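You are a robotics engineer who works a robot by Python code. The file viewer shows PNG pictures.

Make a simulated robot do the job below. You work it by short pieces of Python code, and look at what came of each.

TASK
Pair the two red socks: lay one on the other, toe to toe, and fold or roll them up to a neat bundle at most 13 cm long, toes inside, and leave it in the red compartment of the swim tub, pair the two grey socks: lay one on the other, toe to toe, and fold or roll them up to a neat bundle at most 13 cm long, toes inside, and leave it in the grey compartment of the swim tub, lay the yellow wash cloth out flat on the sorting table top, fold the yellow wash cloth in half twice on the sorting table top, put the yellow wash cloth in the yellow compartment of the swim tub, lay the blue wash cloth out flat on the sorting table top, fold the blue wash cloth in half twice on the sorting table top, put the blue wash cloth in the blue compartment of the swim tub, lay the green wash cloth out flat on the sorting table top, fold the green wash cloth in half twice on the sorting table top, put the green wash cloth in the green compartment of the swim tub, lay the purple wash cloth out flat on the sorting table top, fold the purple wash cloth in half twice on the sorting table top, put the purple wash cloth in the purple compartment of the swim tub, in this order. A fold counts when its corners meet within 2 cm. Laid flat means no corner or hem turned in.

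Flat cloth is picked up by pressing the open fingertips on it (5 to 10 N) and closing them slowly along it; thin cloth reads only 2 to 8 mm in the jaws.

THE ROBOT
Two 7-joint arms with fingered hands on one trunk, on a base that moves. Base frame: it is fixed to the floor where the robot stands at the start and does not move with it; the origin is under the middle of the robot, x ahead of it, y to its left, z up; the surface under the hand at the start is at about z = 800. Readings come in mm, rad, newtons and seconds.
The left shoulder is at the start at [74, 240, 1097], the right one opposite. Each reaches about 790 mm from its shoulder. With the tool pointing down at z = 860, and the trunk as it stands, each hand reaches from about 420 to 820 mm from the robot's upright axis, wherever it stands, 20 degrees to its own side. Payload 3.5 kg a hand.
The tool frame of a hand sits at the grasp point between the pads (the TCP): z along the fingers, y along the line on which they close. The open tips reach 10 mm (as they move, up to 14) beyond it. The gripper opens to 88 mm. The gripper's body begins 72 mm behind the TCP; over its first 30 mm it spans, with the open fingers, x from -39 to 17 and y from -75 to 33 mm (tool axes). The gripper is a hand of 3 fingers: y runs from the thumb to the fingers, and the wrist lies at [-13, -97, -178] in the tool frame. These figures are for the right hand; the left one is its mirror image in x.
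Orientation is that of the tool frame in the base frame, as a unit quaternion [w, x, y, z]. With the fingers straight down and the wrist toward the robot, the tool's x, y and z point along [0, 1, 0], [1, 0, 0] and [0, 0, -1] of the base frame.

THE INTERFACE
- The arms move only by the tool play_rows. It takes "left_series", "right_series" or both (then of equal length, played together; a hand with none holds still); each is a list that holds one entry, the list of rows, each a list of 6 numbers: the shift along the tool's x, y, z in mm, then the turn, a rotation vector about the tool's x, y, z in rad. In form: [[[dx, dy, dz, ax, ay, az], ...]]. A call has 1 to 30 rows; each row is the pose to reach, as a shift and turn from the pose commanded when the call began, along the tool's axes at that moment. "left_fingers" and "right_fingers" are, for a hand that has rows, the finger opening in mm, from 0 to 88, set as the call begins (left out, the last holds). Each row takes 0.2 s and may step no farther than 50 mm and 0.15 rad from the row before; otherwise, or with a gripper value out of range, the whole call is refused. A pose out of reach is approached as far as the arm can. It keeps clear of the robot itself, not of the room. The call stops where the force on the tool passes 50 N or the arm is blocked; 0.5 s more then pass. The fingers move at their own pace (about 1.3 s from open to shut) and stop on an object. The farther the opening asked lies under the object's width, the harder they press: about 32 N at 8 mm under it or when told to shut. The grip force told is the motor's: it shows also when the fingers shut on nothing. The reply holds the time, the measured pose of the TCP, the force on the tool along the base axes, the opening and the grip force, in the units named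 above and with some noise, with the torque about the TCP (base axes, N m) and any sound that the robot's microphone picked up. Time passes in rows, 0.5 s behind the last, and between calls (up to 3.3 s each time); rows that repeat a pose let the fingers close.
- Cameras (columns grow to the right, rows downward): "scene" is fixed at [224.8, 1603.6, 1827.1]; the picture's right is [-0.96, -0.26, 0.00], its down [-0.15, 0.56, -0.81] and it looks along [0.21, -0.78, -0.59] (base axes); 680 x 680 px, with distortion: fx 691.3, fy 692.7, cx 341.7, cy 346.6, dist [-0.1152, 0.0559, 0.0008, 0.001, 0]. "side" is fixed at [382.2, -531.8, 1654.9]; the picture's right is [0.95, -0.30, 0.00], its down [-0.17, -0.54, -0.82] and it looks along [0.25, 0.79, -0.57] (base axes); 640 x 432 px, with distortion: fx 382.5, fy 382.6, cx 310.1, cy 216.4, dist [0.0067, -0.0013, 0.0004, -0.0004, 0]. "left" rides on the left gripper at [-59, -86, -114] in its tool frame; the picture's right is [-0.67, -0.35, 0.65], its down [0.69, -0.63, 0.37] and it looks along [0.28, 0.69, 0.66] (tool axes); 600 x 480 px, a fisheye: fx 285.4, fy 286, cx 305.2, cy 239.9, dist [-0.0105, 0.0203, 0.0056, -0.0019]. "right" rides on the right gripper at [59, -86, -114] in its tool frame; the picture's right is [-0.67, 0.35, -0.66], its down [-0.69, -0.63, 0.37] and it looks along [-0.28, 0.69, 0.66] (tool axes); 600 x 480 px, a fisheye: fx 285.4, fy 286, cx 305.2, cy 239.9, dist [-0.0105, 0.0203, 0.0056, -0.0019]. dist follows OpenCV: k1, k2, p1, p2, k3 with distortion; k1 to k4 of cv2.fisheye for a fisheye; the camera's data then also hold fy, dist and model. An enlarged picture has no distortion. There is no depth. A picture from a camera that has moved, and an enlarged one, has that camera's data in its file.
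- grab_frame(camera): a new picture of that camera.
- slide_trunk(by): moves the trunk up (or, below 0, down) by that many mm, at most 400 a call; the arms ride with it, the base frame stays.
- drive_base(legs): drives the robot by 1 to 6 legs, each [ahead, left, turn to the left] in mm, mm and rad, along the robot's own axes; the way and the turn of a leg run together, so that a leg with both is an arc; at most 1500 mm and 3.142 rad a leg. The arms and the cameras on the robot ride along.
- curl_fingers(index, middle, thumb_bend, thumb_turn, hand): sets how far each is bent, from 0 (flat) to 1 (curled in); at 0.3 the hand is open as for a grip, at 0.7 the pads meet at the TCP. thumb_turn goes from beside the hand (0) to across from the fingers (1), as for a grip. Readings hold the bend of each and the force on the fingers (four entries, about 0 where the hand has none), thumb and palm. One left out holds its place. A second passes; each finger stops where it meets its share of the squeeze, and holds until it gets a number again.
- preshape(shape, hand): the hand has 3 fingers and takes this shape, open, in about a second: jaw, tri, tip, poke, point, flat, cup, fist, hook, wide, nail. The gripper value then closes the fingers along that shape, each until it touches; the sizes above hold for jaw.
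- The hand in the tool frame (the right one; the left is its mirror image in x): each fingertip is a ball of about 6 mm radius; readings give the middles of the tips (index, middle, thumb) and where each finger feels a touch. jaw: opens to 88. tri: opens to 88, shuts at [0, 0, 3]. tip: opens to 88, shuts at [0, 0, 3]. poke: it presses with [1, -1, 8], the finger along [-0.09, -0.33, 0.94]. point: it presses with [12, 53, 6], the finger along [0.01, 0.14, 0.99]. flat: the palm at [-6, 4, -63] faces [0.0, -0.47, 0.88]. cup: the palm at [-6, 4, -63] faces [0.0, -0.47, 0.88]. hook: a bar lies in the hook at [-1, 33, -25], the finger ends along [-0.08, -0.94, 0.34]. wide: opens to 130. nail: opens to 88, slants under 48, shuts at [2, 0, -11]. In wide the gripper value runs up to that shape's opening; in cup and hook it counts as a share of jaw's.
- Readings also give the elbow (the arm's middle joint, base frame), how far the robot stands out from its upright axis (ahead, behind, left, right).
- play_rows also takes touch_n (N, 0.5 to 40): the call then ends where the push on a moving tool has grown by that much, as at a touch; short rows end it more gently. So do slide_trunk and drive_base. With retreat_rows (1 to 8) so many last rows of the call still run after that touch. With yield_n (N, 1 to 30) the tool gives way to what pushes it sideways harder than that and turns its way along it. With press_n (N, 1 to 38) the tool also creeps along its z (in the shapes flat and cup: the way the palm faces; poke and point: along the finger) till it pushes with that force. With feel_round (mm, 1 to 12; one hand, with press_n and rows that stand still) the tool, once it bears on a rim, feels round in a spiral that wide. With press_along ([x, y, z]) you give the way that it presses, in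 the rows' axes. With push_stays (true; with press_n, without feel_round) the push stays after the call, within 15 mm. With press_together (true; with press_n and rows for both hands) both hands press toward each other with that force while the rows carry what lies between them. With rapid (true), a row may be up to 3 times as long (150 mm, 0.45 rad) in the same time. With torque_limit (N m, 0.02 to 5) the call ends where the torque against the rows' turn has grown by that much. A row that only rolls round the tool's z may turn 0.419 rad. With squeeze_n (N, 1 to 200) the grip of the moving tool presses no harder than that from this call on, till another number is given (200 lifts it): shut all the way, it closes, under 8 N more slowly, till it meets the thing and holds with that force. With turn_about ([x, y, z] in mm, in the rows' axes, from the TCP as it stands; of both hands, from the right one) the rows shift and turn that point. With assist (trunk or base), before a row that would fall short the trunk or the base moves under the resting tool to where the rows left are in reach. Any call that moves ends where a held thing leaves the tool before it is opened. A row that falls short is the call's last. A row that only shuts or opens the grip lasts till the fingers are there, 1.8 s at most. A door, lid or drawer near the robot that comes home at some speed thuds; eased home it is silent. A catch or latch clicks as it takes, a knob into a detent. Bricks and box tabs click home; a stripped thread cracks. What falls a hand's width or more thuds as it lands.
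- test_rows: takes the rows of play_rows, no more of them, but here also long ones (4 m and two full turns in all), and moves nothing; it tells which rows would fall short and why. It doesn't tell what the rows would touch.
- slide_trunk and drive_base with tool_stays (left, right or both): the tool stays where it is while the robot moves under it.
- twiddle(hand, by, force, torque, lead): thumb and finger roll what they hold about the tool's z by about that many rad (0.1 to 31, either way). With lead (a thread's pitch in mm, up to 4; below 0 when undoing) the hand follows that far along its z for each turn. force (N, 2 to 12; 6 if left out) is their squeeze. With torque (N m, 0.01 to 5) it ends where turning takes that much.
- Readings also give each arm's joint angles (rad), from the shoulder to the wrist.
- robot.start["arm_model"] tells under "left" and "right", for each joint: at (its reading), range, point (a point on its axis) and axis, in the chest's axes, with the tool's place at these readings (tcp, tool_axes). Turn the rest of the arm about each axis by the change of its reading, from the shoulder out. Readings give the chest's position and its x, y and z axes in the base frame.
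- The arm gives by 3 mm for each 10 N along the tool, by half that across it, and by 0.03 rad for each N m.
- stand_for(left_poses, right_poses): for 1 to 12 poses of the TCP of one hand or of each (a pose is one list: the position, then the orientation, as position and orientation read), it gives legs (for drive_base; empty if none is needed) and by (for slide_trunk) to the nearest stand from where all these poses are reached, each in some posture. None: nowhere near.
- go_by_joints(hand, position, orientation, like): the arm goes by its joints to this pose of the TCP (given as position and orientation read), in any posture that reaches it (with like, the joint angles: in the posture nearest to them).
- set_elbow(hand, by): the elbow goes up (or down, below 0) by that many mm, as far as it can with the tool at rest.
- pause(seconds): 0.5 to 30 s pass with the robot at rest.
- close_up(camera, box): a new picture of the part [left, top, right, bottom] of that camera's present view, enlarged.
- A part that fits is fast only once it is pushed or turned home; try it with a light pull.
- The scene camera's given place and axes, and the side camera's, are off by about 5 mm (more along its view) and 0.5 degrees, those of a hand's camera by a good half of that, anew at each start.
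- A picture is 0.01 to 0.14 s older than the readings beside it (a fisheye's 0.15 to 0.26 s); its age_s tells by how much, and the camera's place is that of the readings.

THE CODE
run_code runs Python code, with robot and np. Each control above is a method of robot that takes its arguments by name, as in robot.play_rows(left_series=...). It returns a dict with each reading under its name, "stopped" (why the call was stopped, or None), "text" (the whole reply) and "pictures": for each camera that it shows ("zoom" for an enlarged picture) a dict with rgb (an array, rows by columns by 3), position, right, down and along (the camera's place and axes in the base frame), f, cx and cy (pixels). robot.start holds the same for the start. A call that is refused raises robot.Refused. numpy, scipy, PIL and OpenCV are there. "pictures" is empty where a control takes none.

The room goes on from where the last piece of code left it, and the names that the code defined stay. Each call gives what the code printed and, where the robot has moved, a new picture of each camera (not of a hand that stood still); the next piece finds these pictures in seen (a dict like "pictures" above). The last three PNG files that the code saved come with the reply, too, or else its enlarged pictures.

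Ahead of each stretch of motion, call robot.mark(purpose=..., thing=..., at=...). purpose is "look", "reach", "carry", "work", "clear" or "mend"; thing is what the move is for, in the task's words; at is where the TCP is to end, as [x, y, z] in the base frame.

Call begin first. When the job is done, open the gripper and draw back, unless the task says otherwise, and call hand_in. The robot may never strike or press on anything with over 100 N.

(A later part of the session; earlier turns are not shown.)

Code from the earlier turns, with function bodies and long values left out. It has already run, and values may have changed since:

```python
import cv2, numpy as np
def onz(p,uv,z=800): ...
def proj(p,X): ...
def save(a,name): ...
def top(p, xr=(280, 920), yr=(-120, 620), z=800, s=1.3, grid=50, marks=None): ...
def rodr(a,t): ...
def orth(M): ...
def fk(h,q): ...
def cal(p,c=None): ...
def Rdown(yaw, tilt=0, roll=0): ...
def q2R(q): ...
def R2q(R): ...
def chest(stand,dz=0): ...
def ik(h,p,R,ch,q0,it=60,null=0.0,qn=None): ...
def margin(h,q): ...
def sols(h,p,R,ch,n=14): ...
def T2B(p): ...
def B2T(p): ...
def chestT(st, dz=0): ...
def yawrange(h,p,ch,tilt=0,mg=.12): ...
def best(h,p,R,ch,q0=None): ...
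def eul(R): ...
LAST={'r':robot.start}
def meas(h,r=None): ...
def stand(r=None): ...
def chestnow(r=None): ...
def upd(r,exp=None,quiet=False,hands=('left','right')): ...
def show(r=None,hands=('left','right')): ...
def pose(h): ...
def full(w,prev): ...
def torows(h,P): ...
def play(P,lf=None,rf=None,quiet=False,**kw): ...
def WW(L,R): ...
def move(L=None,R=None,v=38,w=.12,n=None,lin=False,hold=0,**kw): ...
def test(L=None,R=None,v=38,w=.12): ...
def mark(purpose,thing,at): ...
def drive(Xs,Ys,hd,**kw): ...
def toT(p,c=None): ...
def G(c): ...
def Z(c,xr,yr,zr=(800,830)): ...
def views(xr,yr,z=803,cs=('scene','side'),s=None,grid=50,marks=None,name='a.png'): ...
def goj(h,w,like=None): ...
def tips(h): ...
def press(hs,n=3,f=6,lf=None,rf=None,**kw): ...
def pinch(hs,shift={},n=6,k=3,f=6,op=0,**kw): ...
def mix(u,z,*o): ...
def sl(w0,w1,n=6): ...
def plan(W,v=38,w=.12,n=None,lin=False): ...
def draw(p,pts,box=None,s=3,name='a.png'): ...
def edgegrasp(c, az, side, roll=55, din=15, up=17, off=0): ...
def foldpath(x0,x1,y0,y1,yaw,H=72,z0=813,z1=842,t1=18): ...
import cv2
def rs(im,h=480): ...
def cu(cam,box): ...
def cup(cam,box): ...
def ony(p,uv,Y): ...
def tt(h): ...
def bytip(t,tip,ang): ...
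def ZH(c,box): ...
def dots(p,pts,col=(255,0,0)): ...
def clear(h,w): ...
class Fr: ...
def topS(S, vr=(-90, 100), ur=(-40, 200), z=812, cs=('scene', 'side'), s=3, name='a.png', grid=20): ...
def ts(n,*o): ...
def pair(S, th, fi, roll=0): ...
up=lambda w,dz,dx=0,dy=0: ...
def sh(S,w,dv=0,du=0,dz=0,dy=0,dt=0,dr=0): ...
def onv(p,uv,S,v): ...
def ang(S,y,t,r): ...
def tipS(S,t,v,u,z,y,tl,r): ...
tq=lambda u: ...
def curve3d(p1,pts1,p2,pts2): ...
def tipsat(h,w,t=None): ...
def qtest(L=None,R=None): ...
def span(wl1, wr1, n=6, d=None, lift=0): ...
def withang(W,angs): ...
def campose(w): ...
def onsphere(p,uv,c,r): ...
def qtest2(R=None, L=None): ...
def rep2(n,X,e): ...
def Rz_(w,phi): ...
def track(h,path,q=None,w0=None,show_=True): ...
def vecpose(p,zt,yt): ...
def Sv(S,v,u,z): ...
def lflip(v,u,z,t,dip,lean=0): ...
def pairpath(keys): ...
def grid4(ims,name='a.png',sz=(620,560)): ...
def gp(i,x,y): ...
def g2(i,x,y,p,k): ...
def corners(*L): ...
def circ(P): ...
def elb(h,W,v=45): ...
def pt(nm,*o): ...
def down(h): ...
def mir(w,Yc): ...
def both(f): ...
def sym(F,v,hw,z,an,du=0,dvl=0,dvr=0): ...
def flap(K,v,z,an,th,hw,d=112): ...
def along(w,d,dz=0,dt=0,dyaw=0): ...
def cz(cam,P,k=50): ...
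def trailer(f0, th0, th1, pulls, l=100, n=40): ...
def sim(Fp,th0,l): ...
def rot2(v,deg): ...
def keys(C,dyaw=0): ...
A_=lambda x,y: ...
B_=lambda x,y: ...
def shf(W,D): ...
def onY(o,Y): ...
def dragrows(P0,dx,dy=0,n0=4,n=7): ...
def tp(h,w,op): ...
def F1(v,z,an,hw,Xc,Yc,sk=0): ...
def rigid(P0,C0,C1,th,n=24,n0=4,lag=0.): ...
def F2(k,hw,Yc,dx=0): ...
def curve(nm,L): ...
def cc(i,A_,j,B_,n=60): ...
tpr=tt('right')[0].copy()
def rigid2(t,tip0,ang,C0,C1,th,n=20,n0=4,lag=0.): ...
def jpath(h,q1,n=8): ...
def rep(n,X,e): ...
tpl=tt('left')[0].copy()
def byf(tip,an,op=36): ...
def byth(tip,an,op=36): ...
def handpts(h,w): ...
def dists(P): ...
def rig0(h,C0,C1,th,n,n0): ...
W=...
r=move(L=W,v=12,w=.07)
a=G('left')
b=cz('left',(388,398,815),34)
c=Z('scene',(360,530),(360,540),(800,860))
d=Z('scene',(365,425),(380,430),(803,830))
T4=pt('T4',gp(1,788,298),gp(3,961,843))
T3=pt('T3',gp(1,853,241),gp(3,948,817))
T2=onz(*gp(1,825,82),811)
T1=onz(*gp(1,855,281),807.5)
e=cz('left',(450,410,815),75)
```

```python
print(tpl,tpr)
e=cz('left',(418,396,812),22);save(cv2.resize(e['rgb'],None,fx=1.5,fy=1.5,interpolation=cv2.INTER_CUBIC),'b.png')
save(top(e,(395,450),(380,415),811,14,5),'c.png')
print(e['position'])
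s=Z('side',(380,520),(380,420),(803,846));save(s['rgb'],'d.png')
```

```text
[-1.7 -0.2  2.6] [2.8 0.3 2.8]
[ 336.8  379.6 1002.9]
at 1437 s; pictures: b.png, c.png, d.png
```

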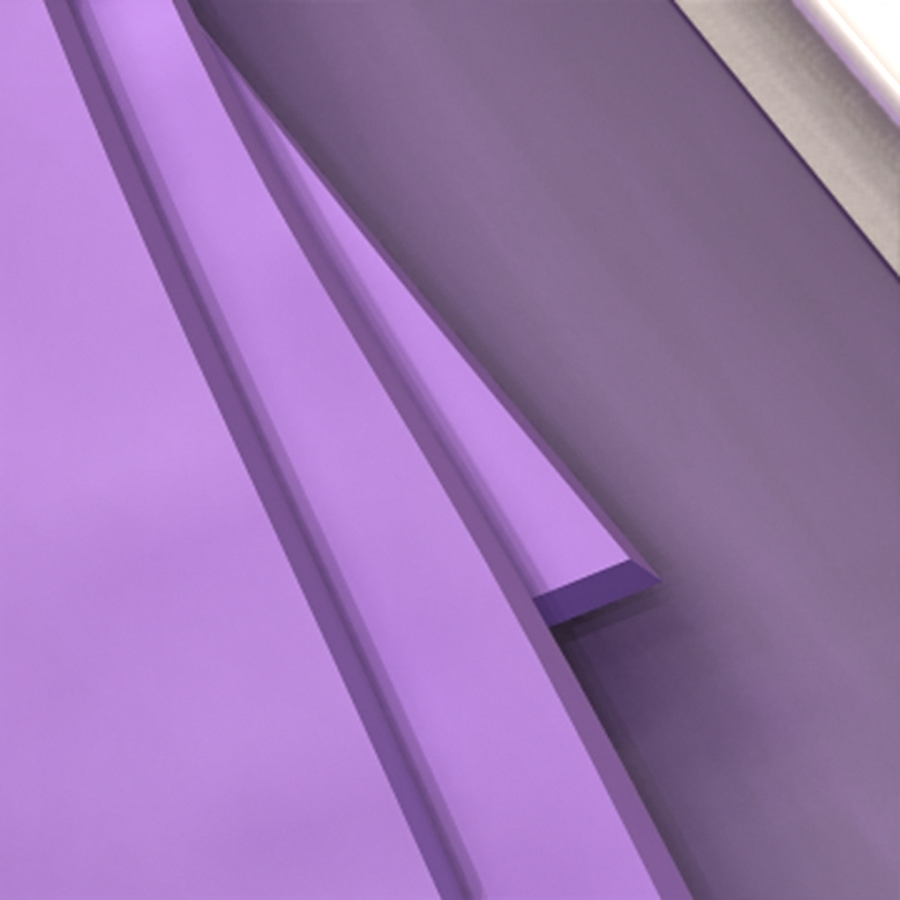

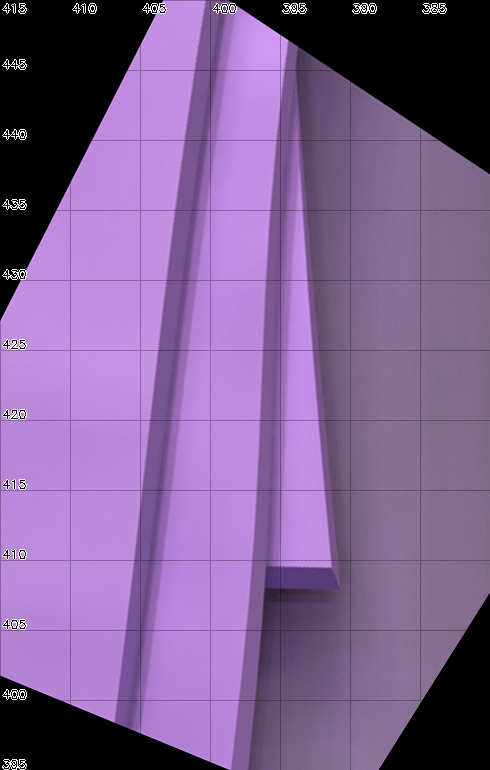

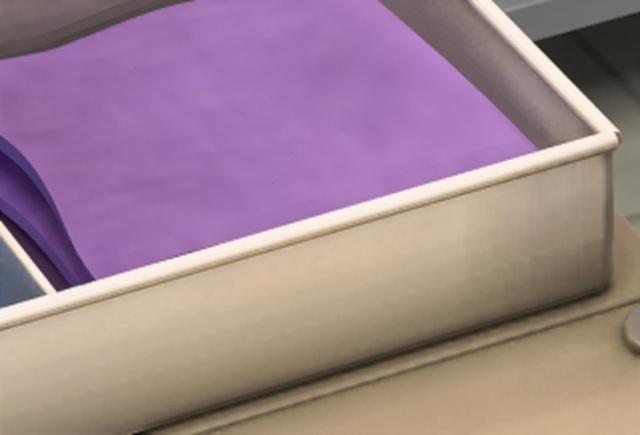

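```python
print(tt('right'),tt('left'))
P=pose('right');print((tips('right')-P[:3])@Rdown(*P[3:]))
for an in [(15,5,0),(5,5,0),(0,5,0),(5,8,5),(5,8,-5)]:
    W=[bytip(tpl,(417,389,826),an),bytip(tpl,(417,389,813),an),bytip(tpl,(374,389,813),an)]
    print(an,qtest2(L=W)[:120], (Rdown(*an)@[0.09,-0.33,0.94]).round(2))
s=Z('side',(90,200),(-200,-80),(890,1000));t=Z('scene',(90,200),(-200,-80),(890,1000));grid4([s,t],'b.png')
```

```text
[[  2.   -0.9   2.5]
 [ -8.   -3.9 -39.5]
 [  4.8  -3.5 -35.2]] [[ -5.3  24.8   2.1]
 [  8.7  25.1   3.9]
 [  0.4 -26.3   2.9]]
[[  2.7  -0.9   4. ]
 [ -7.3  -3.9 -38. ]
 [  5.5  -3.5 -33.7]]
(15, 5, 0) every row is in reach [-0.3  0.  -1. ]
(5, 5, 0) every row is in reach [-0.2  0.1 -1. ]
(0, 5, 0) every row is in reach [-0.2  0.1 -1. ]
(5, 8, 5) every row is in reach [-0.2  0.1 -1. ]
(5, 8, -5) every row is in reach [-0.2 -0.  -1. ]
k 0.969 (435, 640, 3)
k 0.824 (680, 680, 3)
at 1437 s; pictures: scene, side, b.png
```

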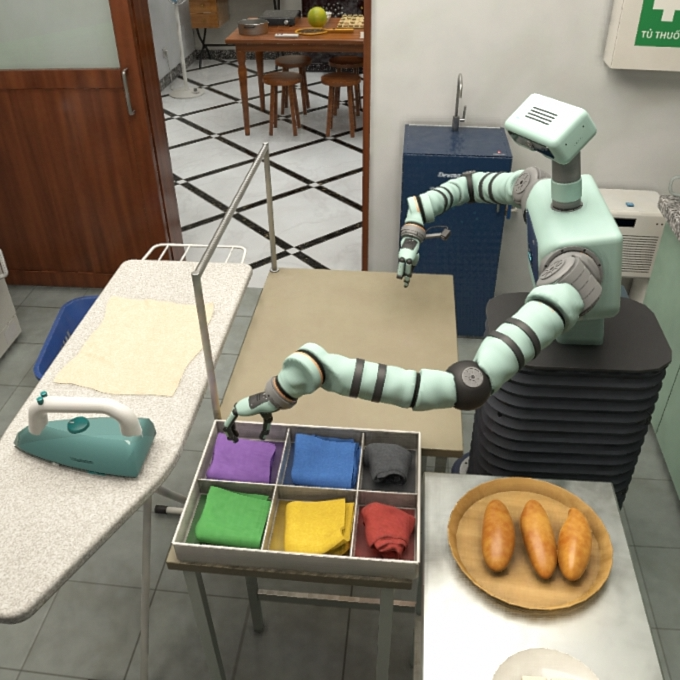

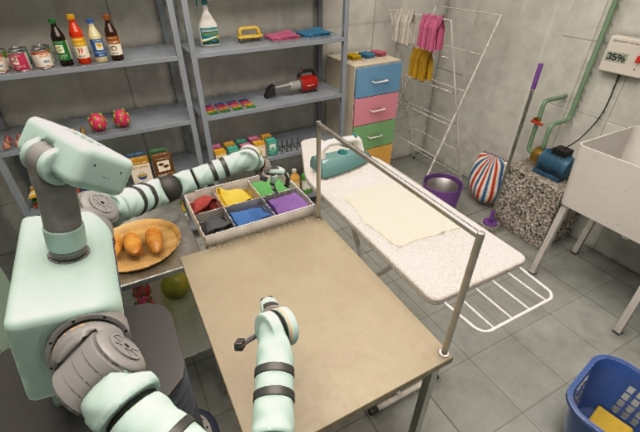

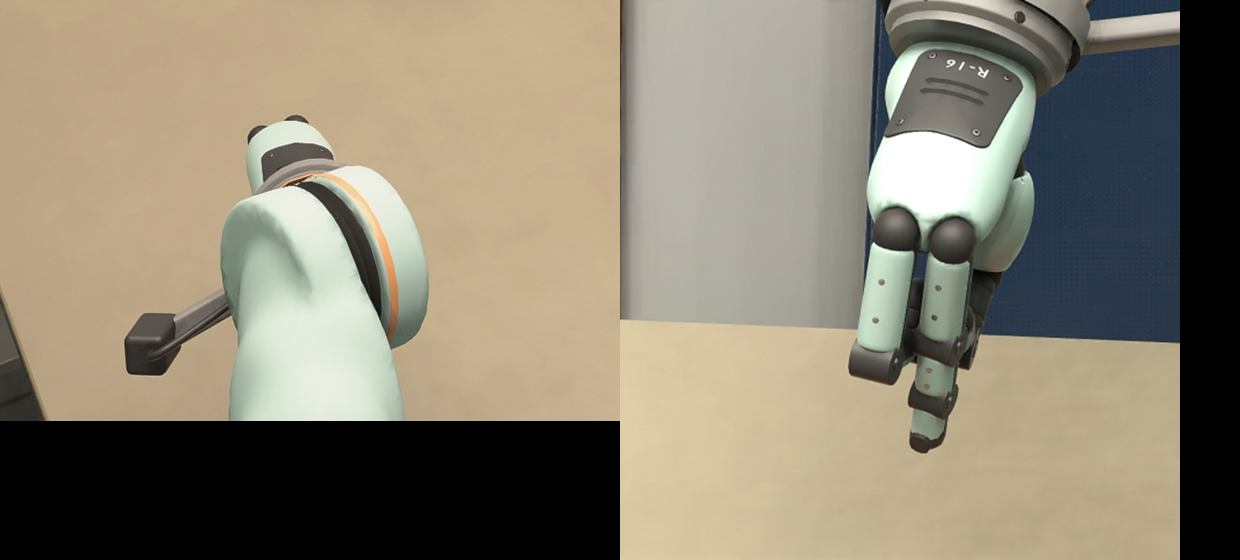

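```python
for an in [(-10,2,0),(-6,3,0),(-3,3,0)]:
    W=[bytip(tpl,(417,389,826),an),bytip(tpl,(417,389,813),an),bytip(tpl,(374,389,813),an)]
    print(an,qtest2(L=W)[:150])
AN=(-6,3,0)
mark('mend','purple wash cloth',bytip(tpl,(417,389,826),AN))
r=robot.preshape(shape='poke',hand='left');LAST['r']=r
r=move(L=[bytip(tpl,(419,402,868),(0,4,0)),bytip(tpl,(417,390,845),AN),bytip(tpl,(417,389.5,827),AN)],v=18,w=.08);print(tips('left'),B2T(r['left_elbow']).round())
a=G('left');b=cz('left',(412,392,815),40);c=Z('scene',(360,460),(360,430),(800,880));d=Z('side',(360,460),(370,420),(820,900))
grid4([a,b,c,d]);KS=[min(620/p['rgb'].shape[1],560/p['rgb'].shape[0]) for p in (a,b,c,d)]
```

```text
(-10, 2, 0) every row is in reach
(-6, 3, 0) every row is in reach
(-3, 3, 0) every row is in reach
t 1440.6 stopped: None
  L [415.3 389.8 828.3] [-5.8  2.7  0.2] F [-0.1 -0.2  0. ] open 0.0 grip 0.1 q [ 0.9  0.9 -0.4  1.   1.3 -1.1  0.2]
  > left joints allow a turn about the tool's z of: [0.524, -1.571]
[[416.2 387.7 826. ]
 [411.3 398.  868.2]
 [411.3 385.3 863.3]] [  22.  405. 1002.]
k 1.033 (480, 600, 3)
k 0.933 (600, 600, 3)
k 0.824 (680, 680, 3)
k 0.969 (435, 640, 3)
at 1441 s; pictures: scene, left, side, a.png
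```

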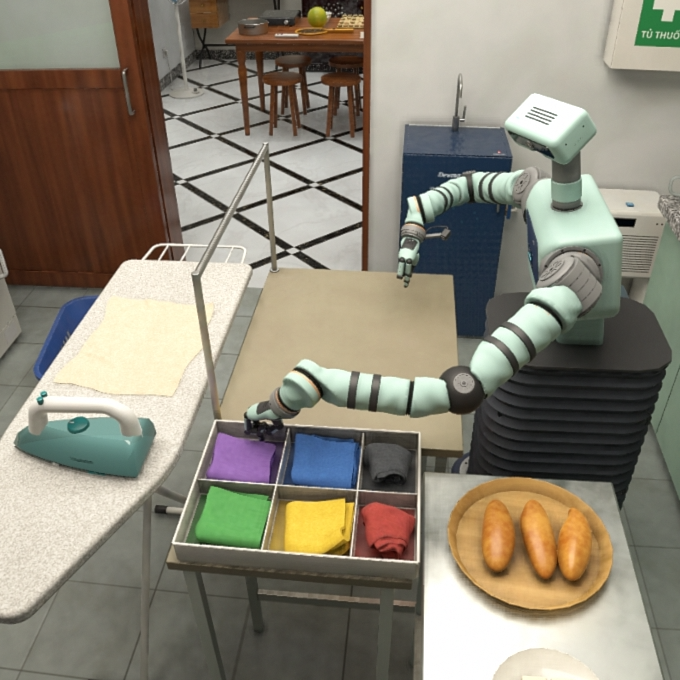

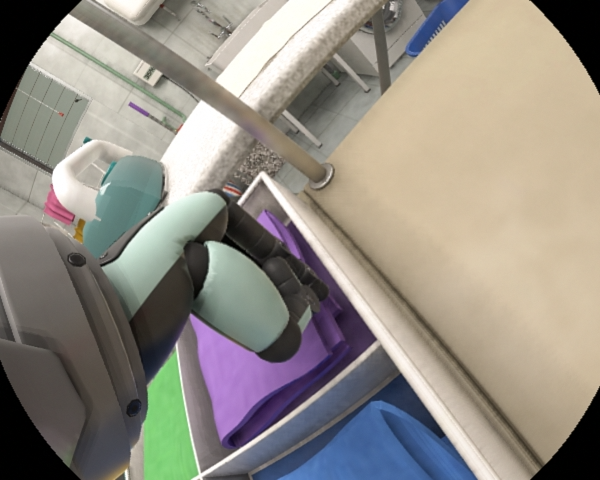

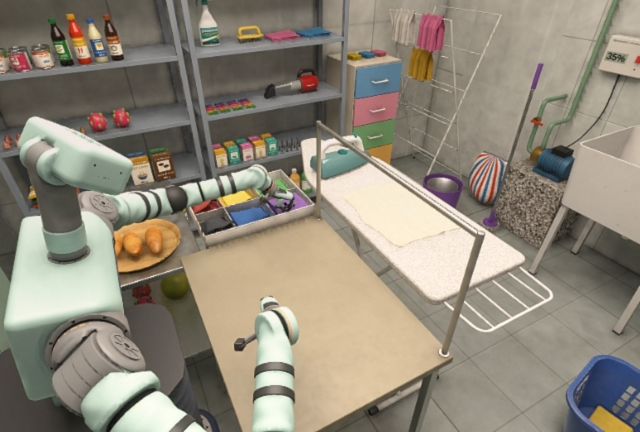

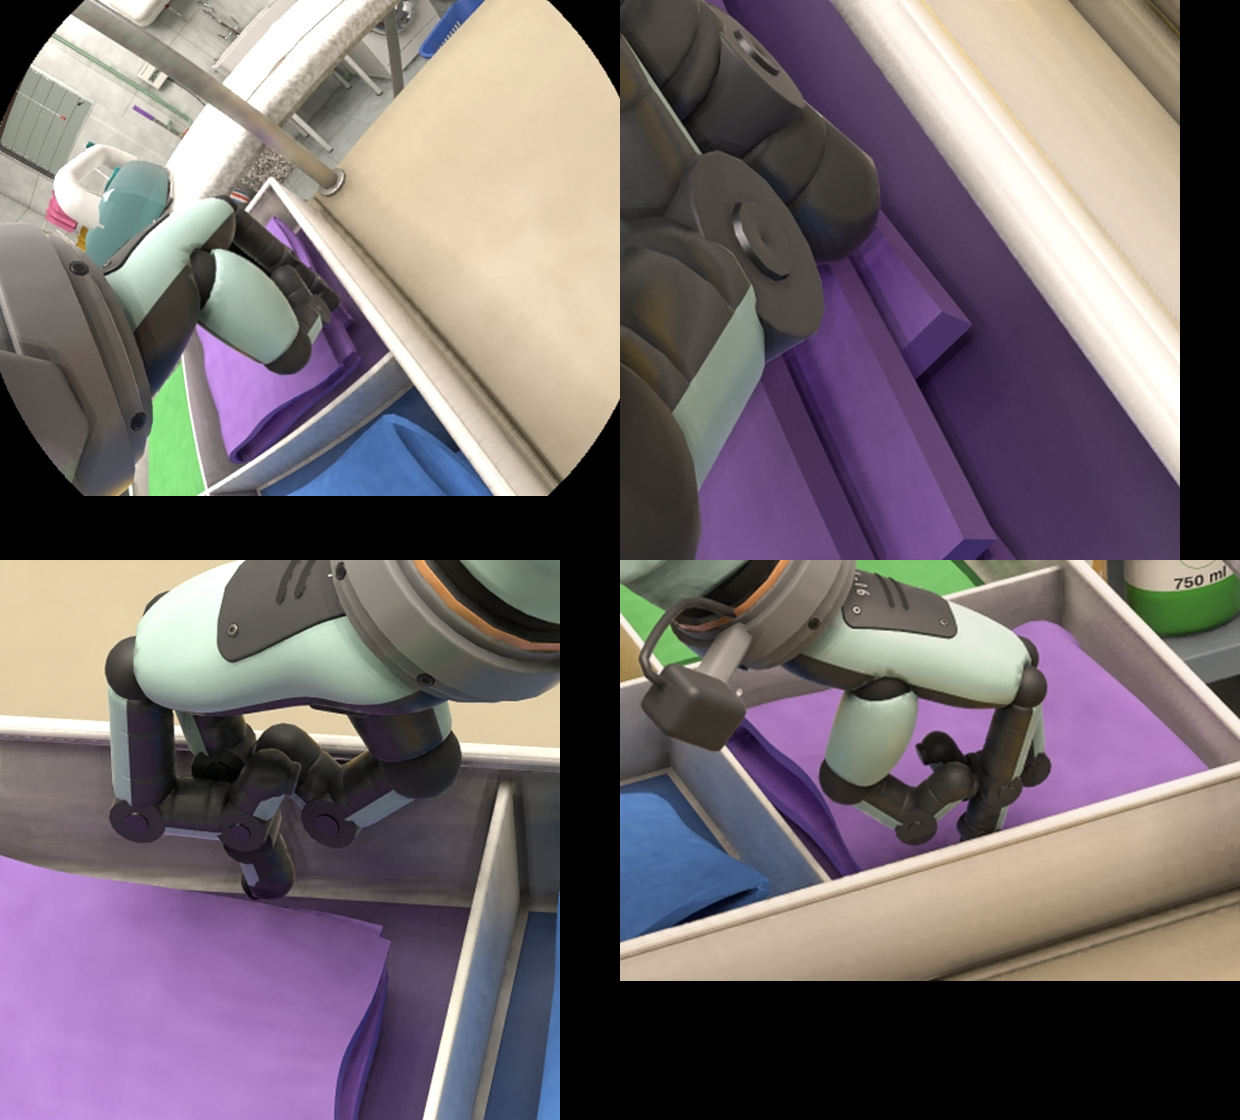

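```python
P=pose('left');R_=Rdown(*P[3:])
J1=pt('thumb IP',gp(2,330,824),gp(3,915,828));J1b=pt('thumb IP b',gp(1,755,240),gp(3,915,828));J2=pt('thumb MP',gp(2,420,765),gp(3,845,778))
print((R_.T@(J1-P[:3])).round(),(R_.T@(J1b-P[:3])).round(),(R_.T@(J2-P[:3])).round())
pt('T2top',gp(1,946,310),(e,(628/1.5,560/1.5)))
print(onz(*gp(1,946,310),811),onz(*gp(1,946,310),813),onz(*gp(1,971,324),807))
print('tip proj',proj(b,tips('left')[0])*KS[1]+[620,0])
for an in [(-6,-8,0),(-6,-15,0),(0,-15,0),(10,-15,0),(10,-20,0)]:
    W=[bytip(tpl,(417,389,813),an),bytip(tpl,(374,389,813),an)]
    print(an,qtest2(L=W)[:150])
print({k:v for k,v in r.items() if 'left' in k and ('bend' in k or 'curl' in k or 'finger' in k)})
```

```text
thumb IP [400. 392. 843.] [1.0, 1.0]
thumb IP b [397. 386. 848.] [0.4, 0.4]
thumb MP [378. 396. 867.] [0.3, 0.3]
[  1. -14. -15.] [ -6. -17. -20.] [  2. -36. -41.]
T2top [410. 392. 810.] [0.4, 0.4]
[408.3 391.5 811. ] [406.8 390.7 813. ] [408.2 391.8 807. ]
tip proj [822.7 165.8]
(-6, -8, 0) every row is in reach
(-6, -15, 0) every row is in reach
(0, -15, 0) every row is in reach
(10, -15, 0) every row is in reach
(10, -20, 0) left hand would fall short: row 1 (row 1: the arm is stretched; short by 3.0 mm and 0.105 rad; another posture of the arm reaches the last pose; with 
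{'left_finger_force': 0.1, 'left_bend': [0.71, 0.93, 1.0, 1.0], 'left_finger forces': [0.0, 0.0, 0.0, 0.0, 0.0, 0.1], 'left_fingertips': [[-2.0, 1.0, 2.3], [7.9, -3.0, -40.1], [-4.8, -1.9, -35.1]]}
at 1441 s; pictures: scene, side
```

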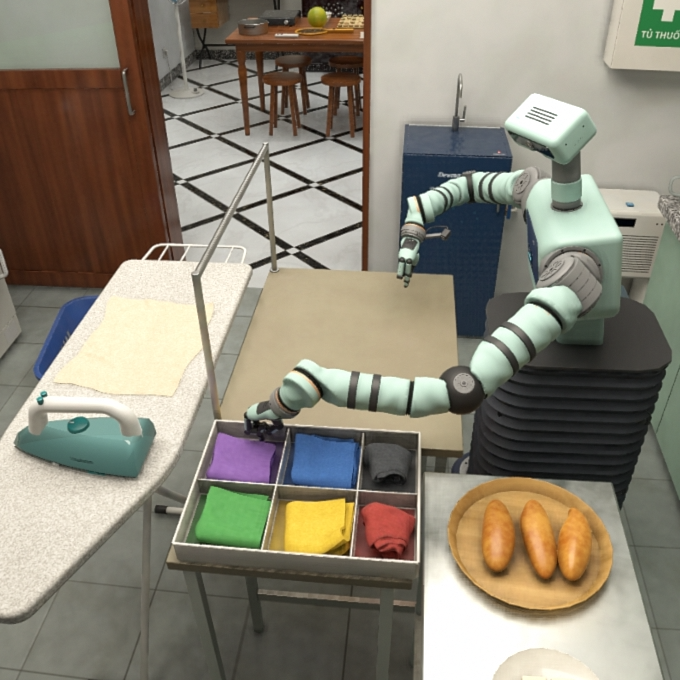

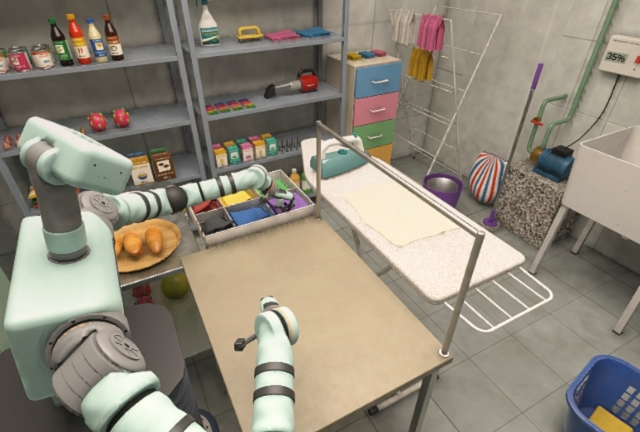

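```python
AN=(-4,-12,0);tpl2=np.array([-2.,0.5,2.4])
r=move(L=[bytip(tpl2,(417,391,856),AN)],v=18,w=.09,quiet=True)
r=robot.curl_fingers(thumb_bend=0.0,hand='left');LAST['r']=r;print(r['left_fingertips'],r['left_bend'],tips('left'))
c=Z('scene',(310,460),(360,430),(800,920));d=Z('side',(310,460),(370,420),(820,920));grid4([c,d],'b.png')
```

```text
[[-2.0, 1.0, 2.3], [7.9, -3.0, -40.1], [3.0, -39.3, 1.2]] [0.7, 0.93, 0.38, 1.0] [[419.2 391.6 858.5]
 [424.7 401.2 900.8]
 [380.4 399.5 867.9]]
k 0.824 (680, 680, 3)
k 0.969 (435, 640, 3)
at 1443 s; pictures: scene, left, side, b.png
```

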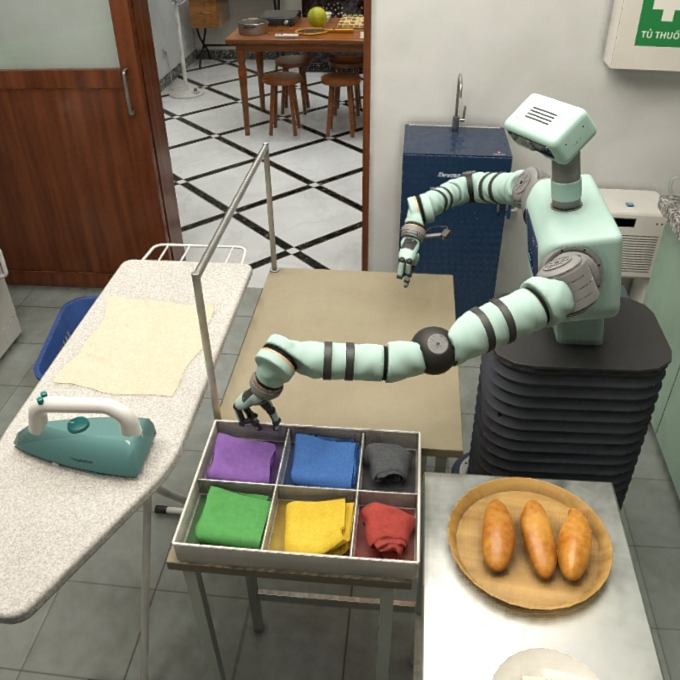

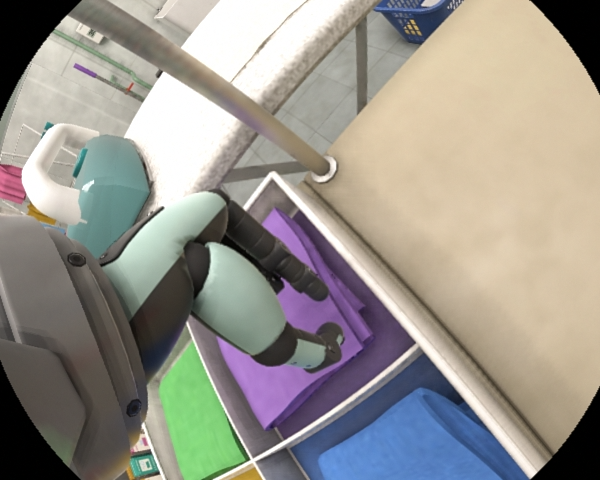

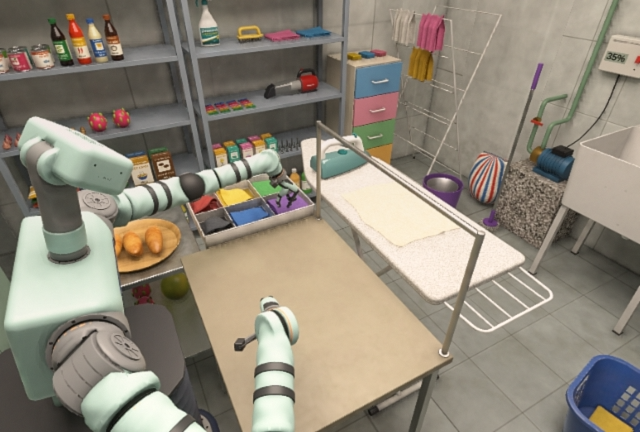

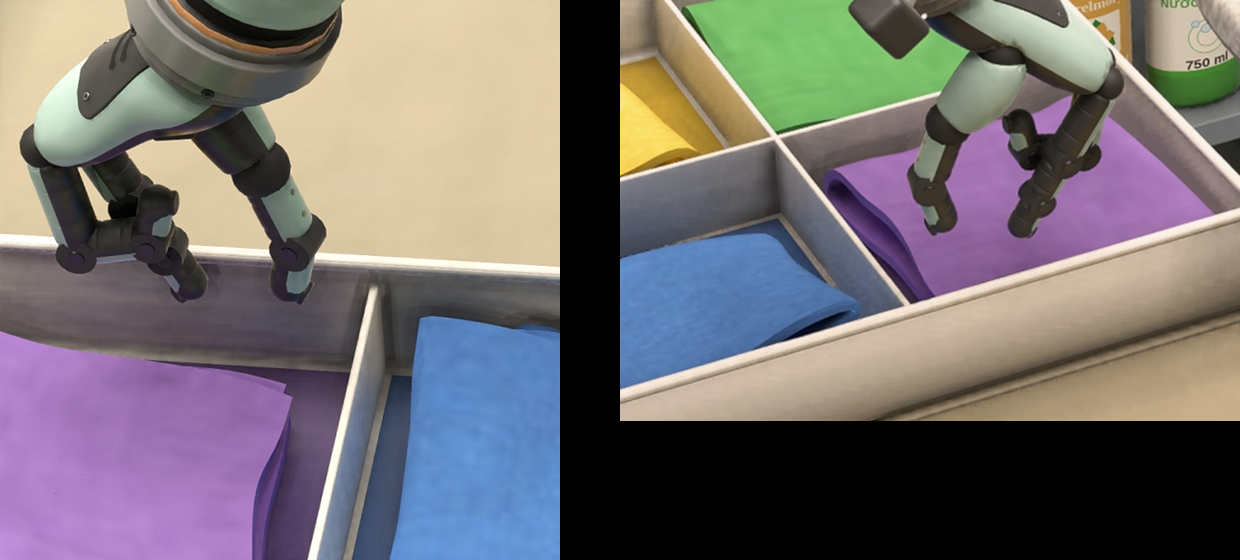

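```python
tpl2=np.array([-2.,1,2.3])
r=move(L=[bytip(tpl2,(418,390,836),AN)],v=8,w=.09);print(r['left_fingertips'],r['left_bend'],tips('left'))
c=Z('scene',(310,460),(360,430),(800,900));d=Z('side',(310,460),(370,420),(820,900));grid4([c,d],'b.png')
```

```text
t 1445.2 stopped: None
  L [415.9 392.1 837.5] [ -4.1 -11.9   0. ] F [ 0.4  0.7 -0.3] open 51.5 grip 0.2 q [ 1.2  0.8 -0.5  0.6  1.4 -1.4  0.2]
  > left joints allow a turn about the tool's z of: [0.175, -1.047]
[[-2.0, 1.0, 2.3], [7.9, -3.0, -40.1], [6.9, -63.8, -6.0]] [0.7, 0.93, 0.0, 1.0] [[416.3 390.1 835. ]
 [421.8 399.6 877.4]
 [355.4 403.4 856.6]]
k 0.824 (680, 680, 3)
k 0.969 (435, 640, 3)
at 1445 s; pictures: scene, left, side, b.png
```

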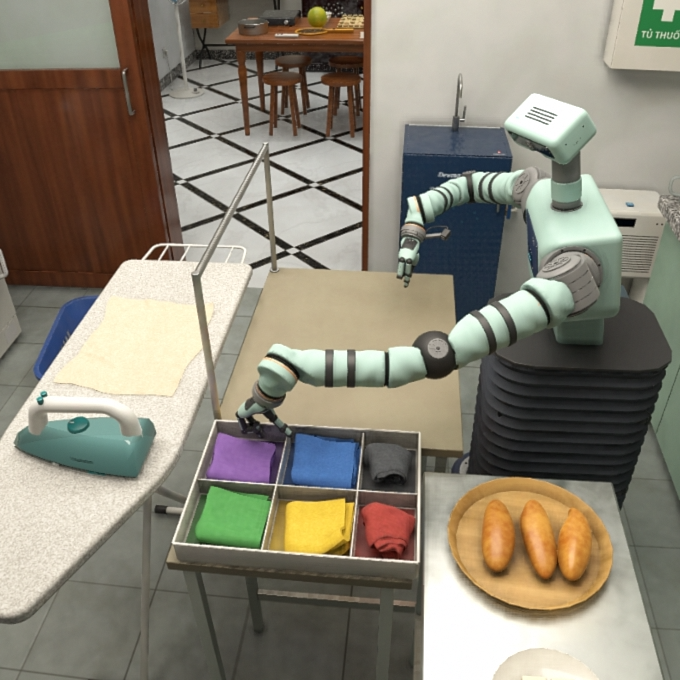

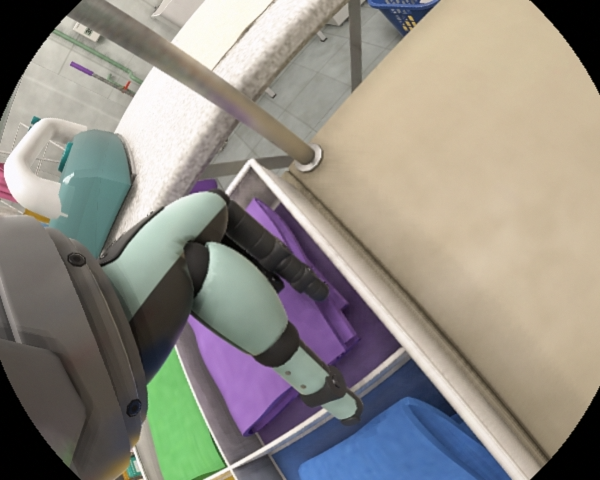

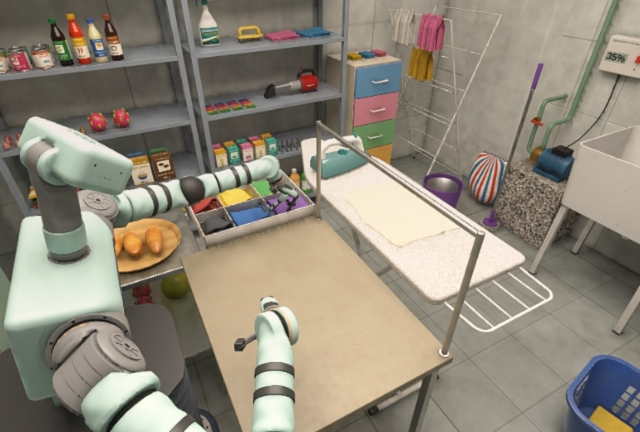

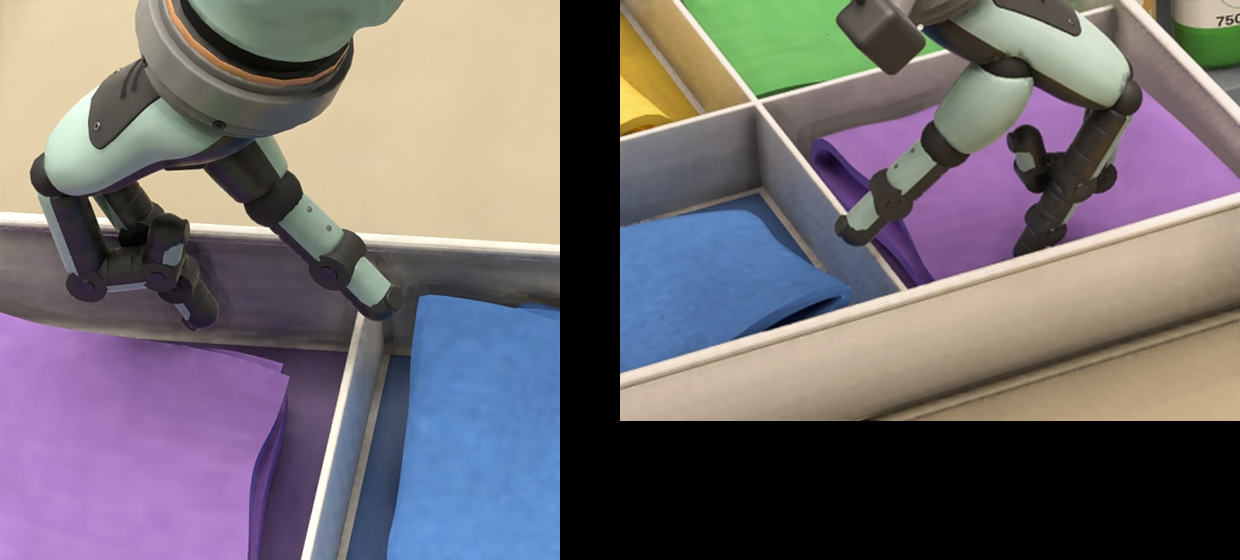

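```python
r=robot.curl_fingers(thumb_turn=0.1,hand='left');LAST['r']=r;print(r['left_fingertips'],r['left_bend'],tips('left'),r['left_force'])
c=Z('scene',(310,460),(340,430),(800,930));d=Z('side',(310,460),(340,420),(820,930));grid4([c,d],'b.png')
```

```text
Traceback (most recent call last):
  File "code648", line 1, in <module>
    r=robot.curl_fingers(thumb_turn=0.1,hand='left');LAST['r']=r;print(r['left_fingertips'],r['left_bend'],tips('left'),r['left_force'])
                                                                                                                        ~^^^^^^^^^^^^^^
KeyError: 'left_force'
at 1446 s; pictures: scene, left, side
```

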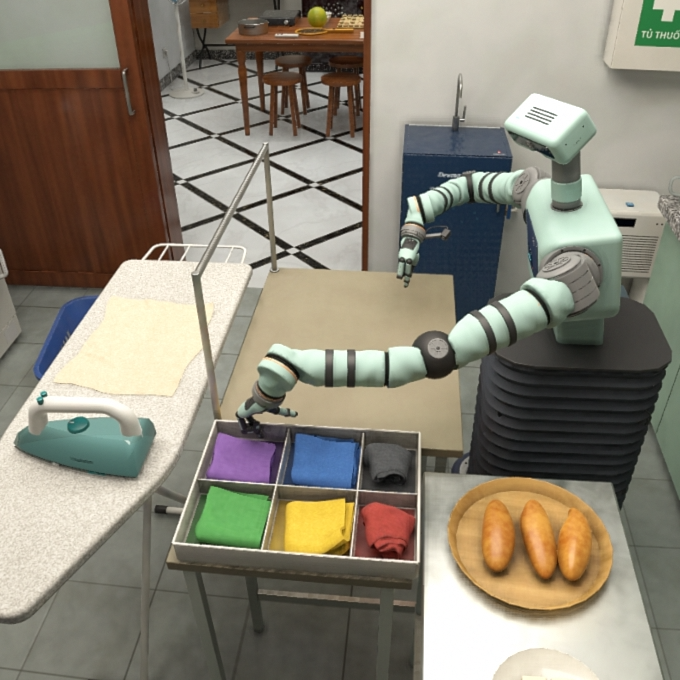

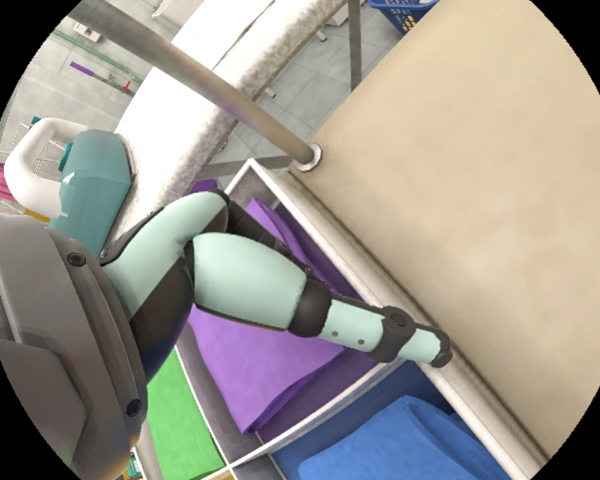

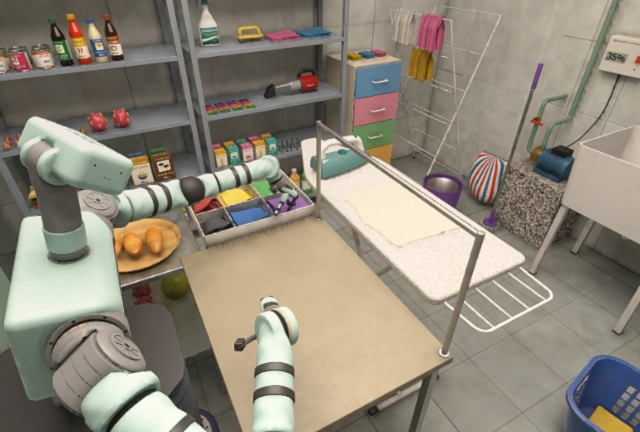

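```python
print(r['left_fingertips'],r['left_bend'],tips('left'))
a=G('left');c=Z('scene',(310,460),(320,430),(800,930));d=Z('side',(310,460),(320,420),(820,930));grid4([a,c,d],'b.png')
```

```text
[[-2.0, 1.0, 2.3], [7.9, -3.0, -40.1], [-47.9, -63.4, -16.7]] [0.7, 0.93, 0.03, 0.61] [[416.4 390.2 835.3]
 [421.9 399.8 877.6]
 [354.1 348.7 867.3]]
k 1.033 (480, 600, 3)
k 0.824 (680, 680, 3)
k 0.969 (435, 640, 3)
at 1446 s; pictures: b.png
```

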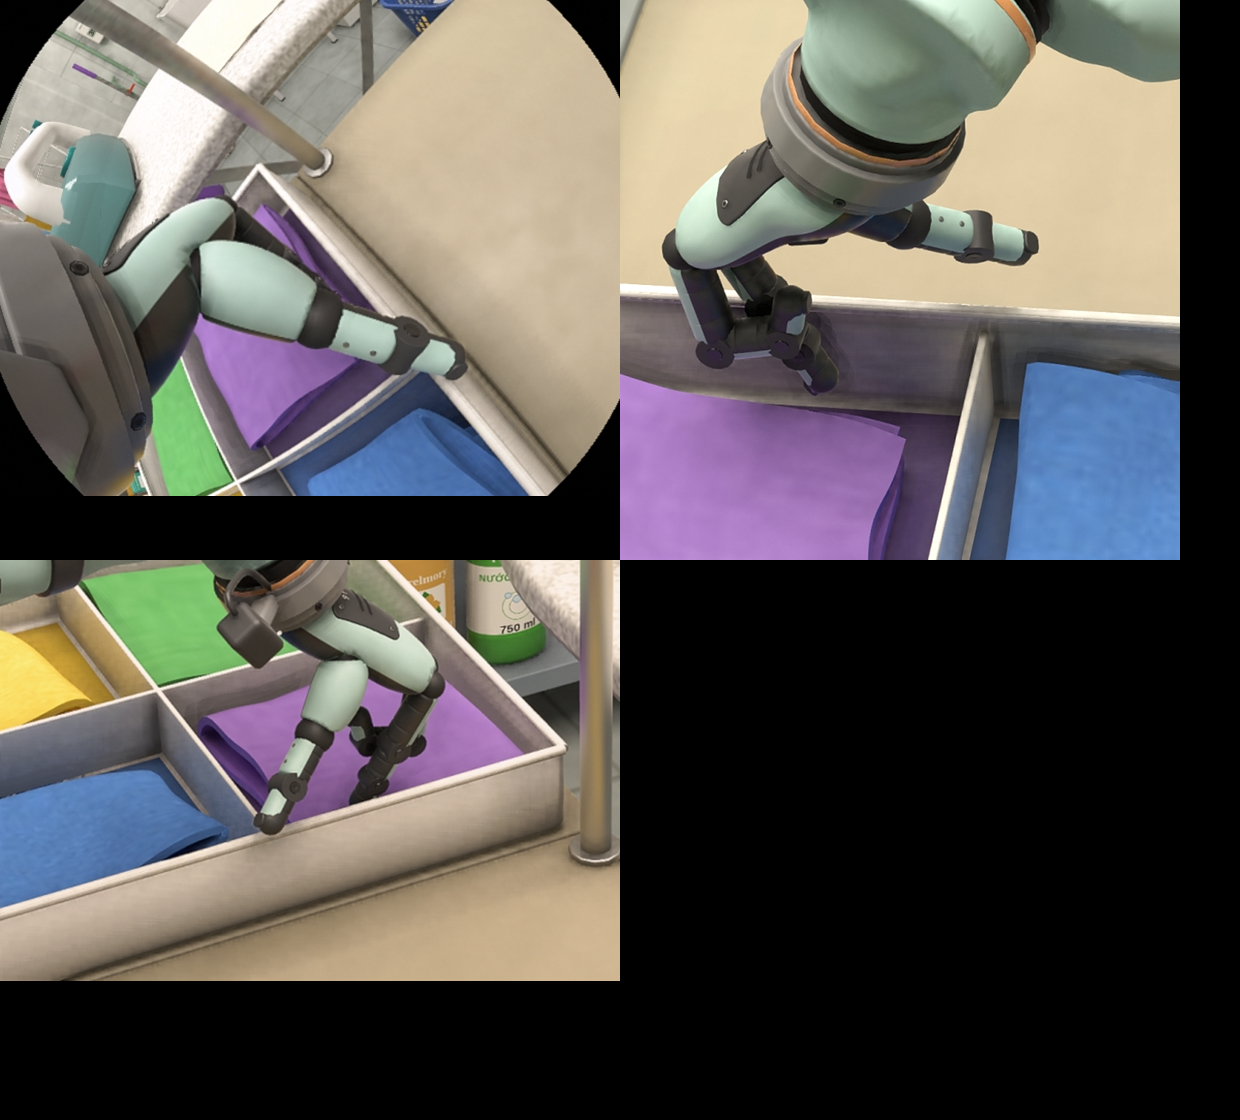

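```python
AN=(-4,-6,0)
r=move(L=[bytip(tpl2,(418,389.5,821),AN)],n=7);print(r['left_fingertips'],r['left_bend'],tips('left'))
a=G('left');b=cz('left',(412,392,815),40);c=Z('scene',(360,460),(360,430),(800,880));d=Z('side',(340,460),(320,420),(820,900))
grid4([a,b,c,d]);KS=[min(620/p['rgb'].shape[1],560/p['rgb'].shape[0]) for p in (a,b,c,d)]
```

```text
t 1448.8 stopped: None
  L [418.5 391.9 823.9] [-4.  -6.   0.3] F [0.3 0.9 0.3] open 102.0 grip 0.1 q [ 1.1  0.8 -0.4  0.8  1.3 -1.3  0.2]
  > left joints allow a turn about the tool's z of: [0.175, -1.222]
[[-2.0, 1.0, 2.3], [7.9, -3.0, -40.1], [-86.7, -42.6, -64.2]] [0.71, 0.93, 0.03, 0.1] [[419.1 389.9 821.5]
 [420.3 399.5 864.1]
 [376.8 307.6 891.8]]
k 1.033 (480, 600, 3)
k 0.933 (600, 600, 3)
k 0.824 (680, 680, 3)
k 0.969 (435, 640, 3)
at 1449 s; pictures: scene, left, side, a.png
```

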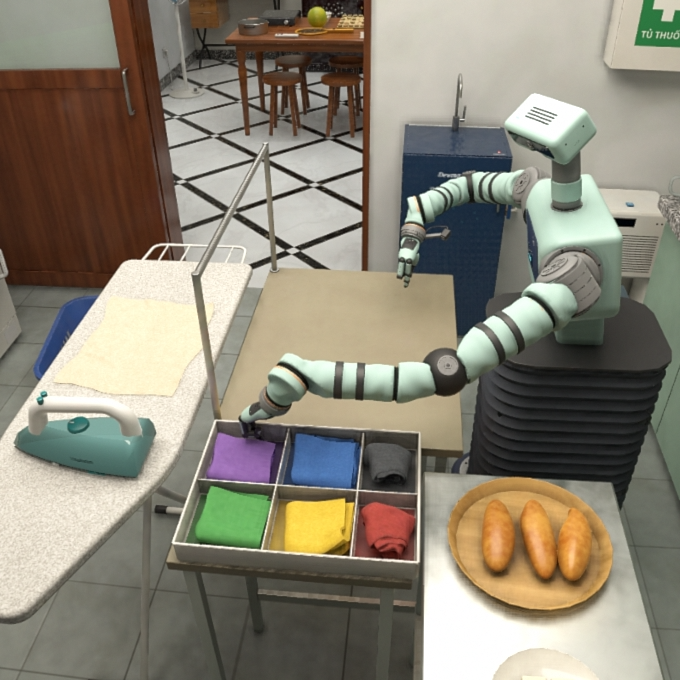

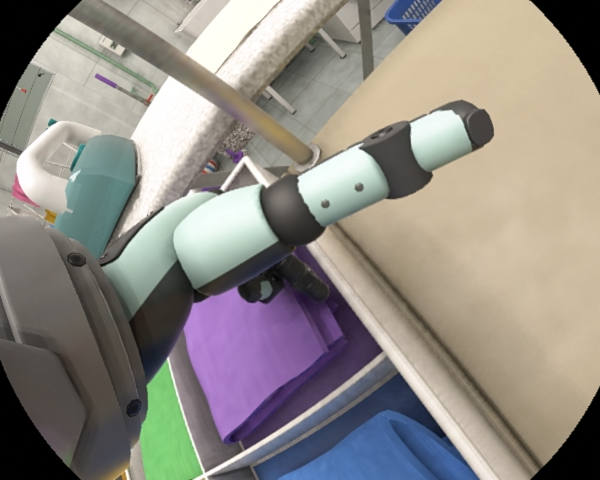

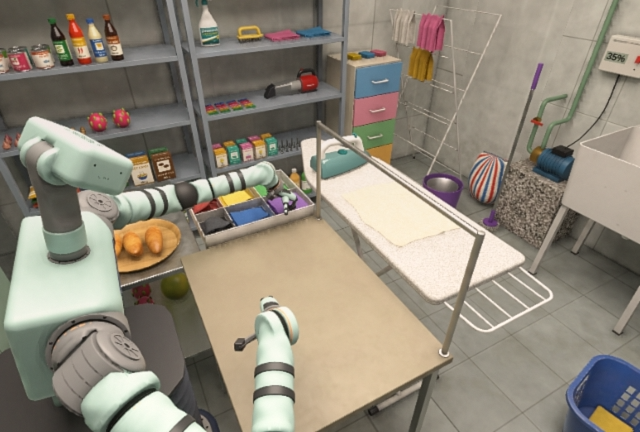

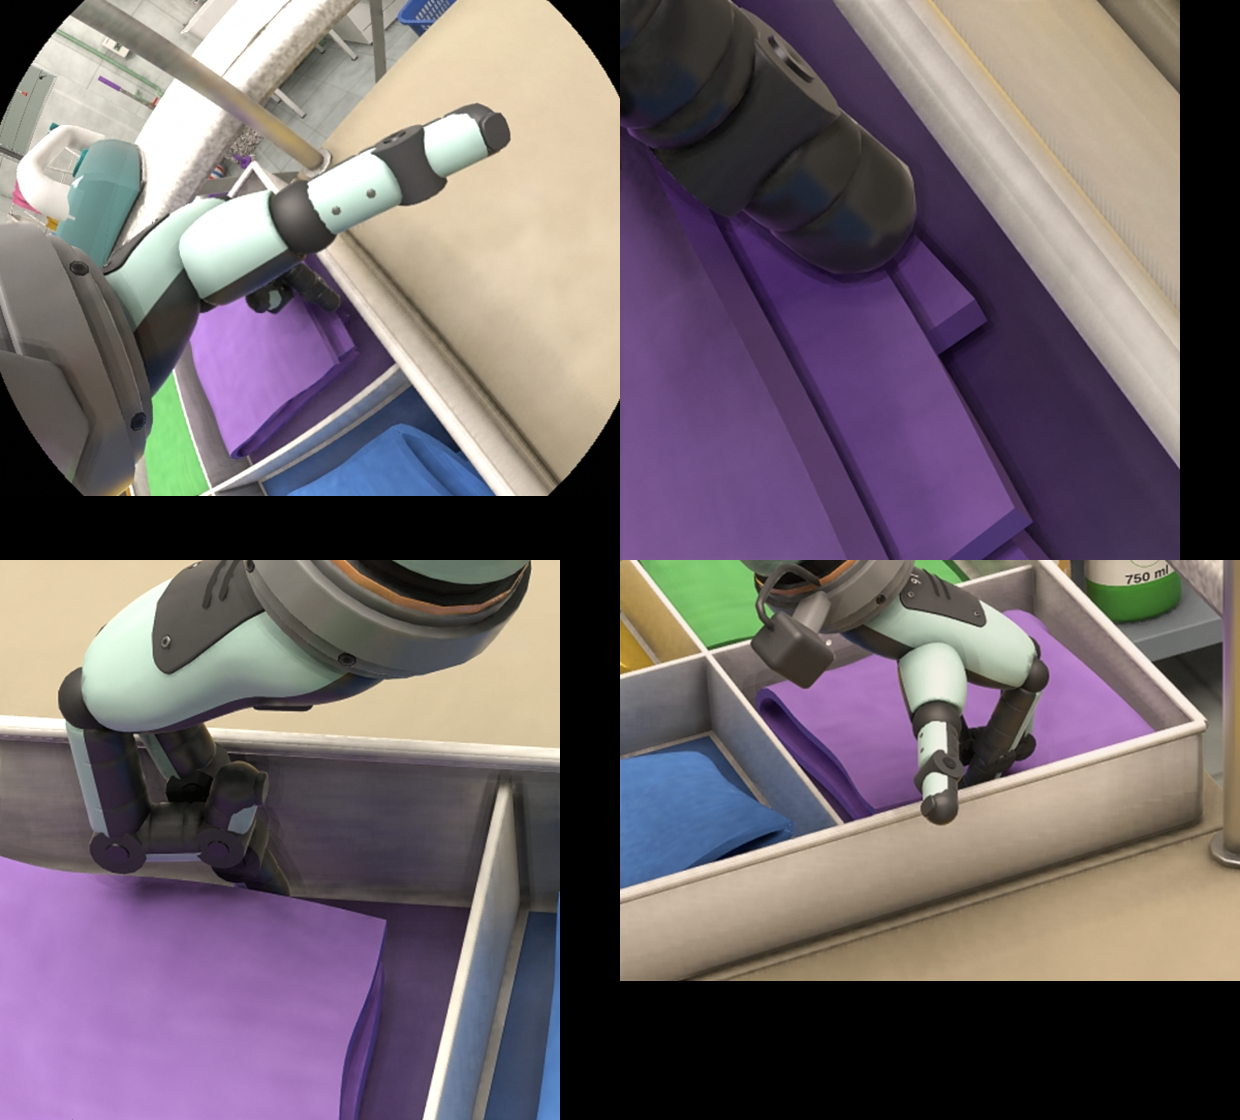

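```python
print('tip proj',proj(b,tips('left')[0])*KS[1]+[620,0]);print(onz(*gp(1,865,210),821.5),onz(*gp(1,962,303),810),onz(*gp(1,918,237),810),onz(*gp(1,885,268),814))
r=move(L=[bytip(tpl2,(417,386.3,821.5),AN),bytip(tpl2,(416,386.5,815),AN)],n=4,lin=True);print(tips('left')[0])
a=G('left');b=cz('left',(410,392,812),30);grid4([a,b]);KS=[min(620/p['rgb'].shape[1],560/p['rgb'].shape[0]) for p in (a,b,c,d)]
```

```text
tip proj [827.8 177.5]
[414.4 388.7 821.5] [408.3 390.9 810. ] [415.6 390.8 810. ] [413.6 393.3 814. ]
t 1449.9 stopped: None
  L [415.8 389.3 815.5] [-4.  -6.   0.3] F [ 0.9  0.3 -0.4] open 102.0 grip 0.2 q [ 1.1  0.8 -0.4  0.8  1.3 -1.2  0.2]
  > left joints allow a turn about the tool's z of: [0.349, -1.222]
[416.5 387.3 813.1]
k 1.033 (480, 600, 3)
k 0.933 (600, 600, 3)
at 1450 s; pictures: scene, left, side, a.png
```

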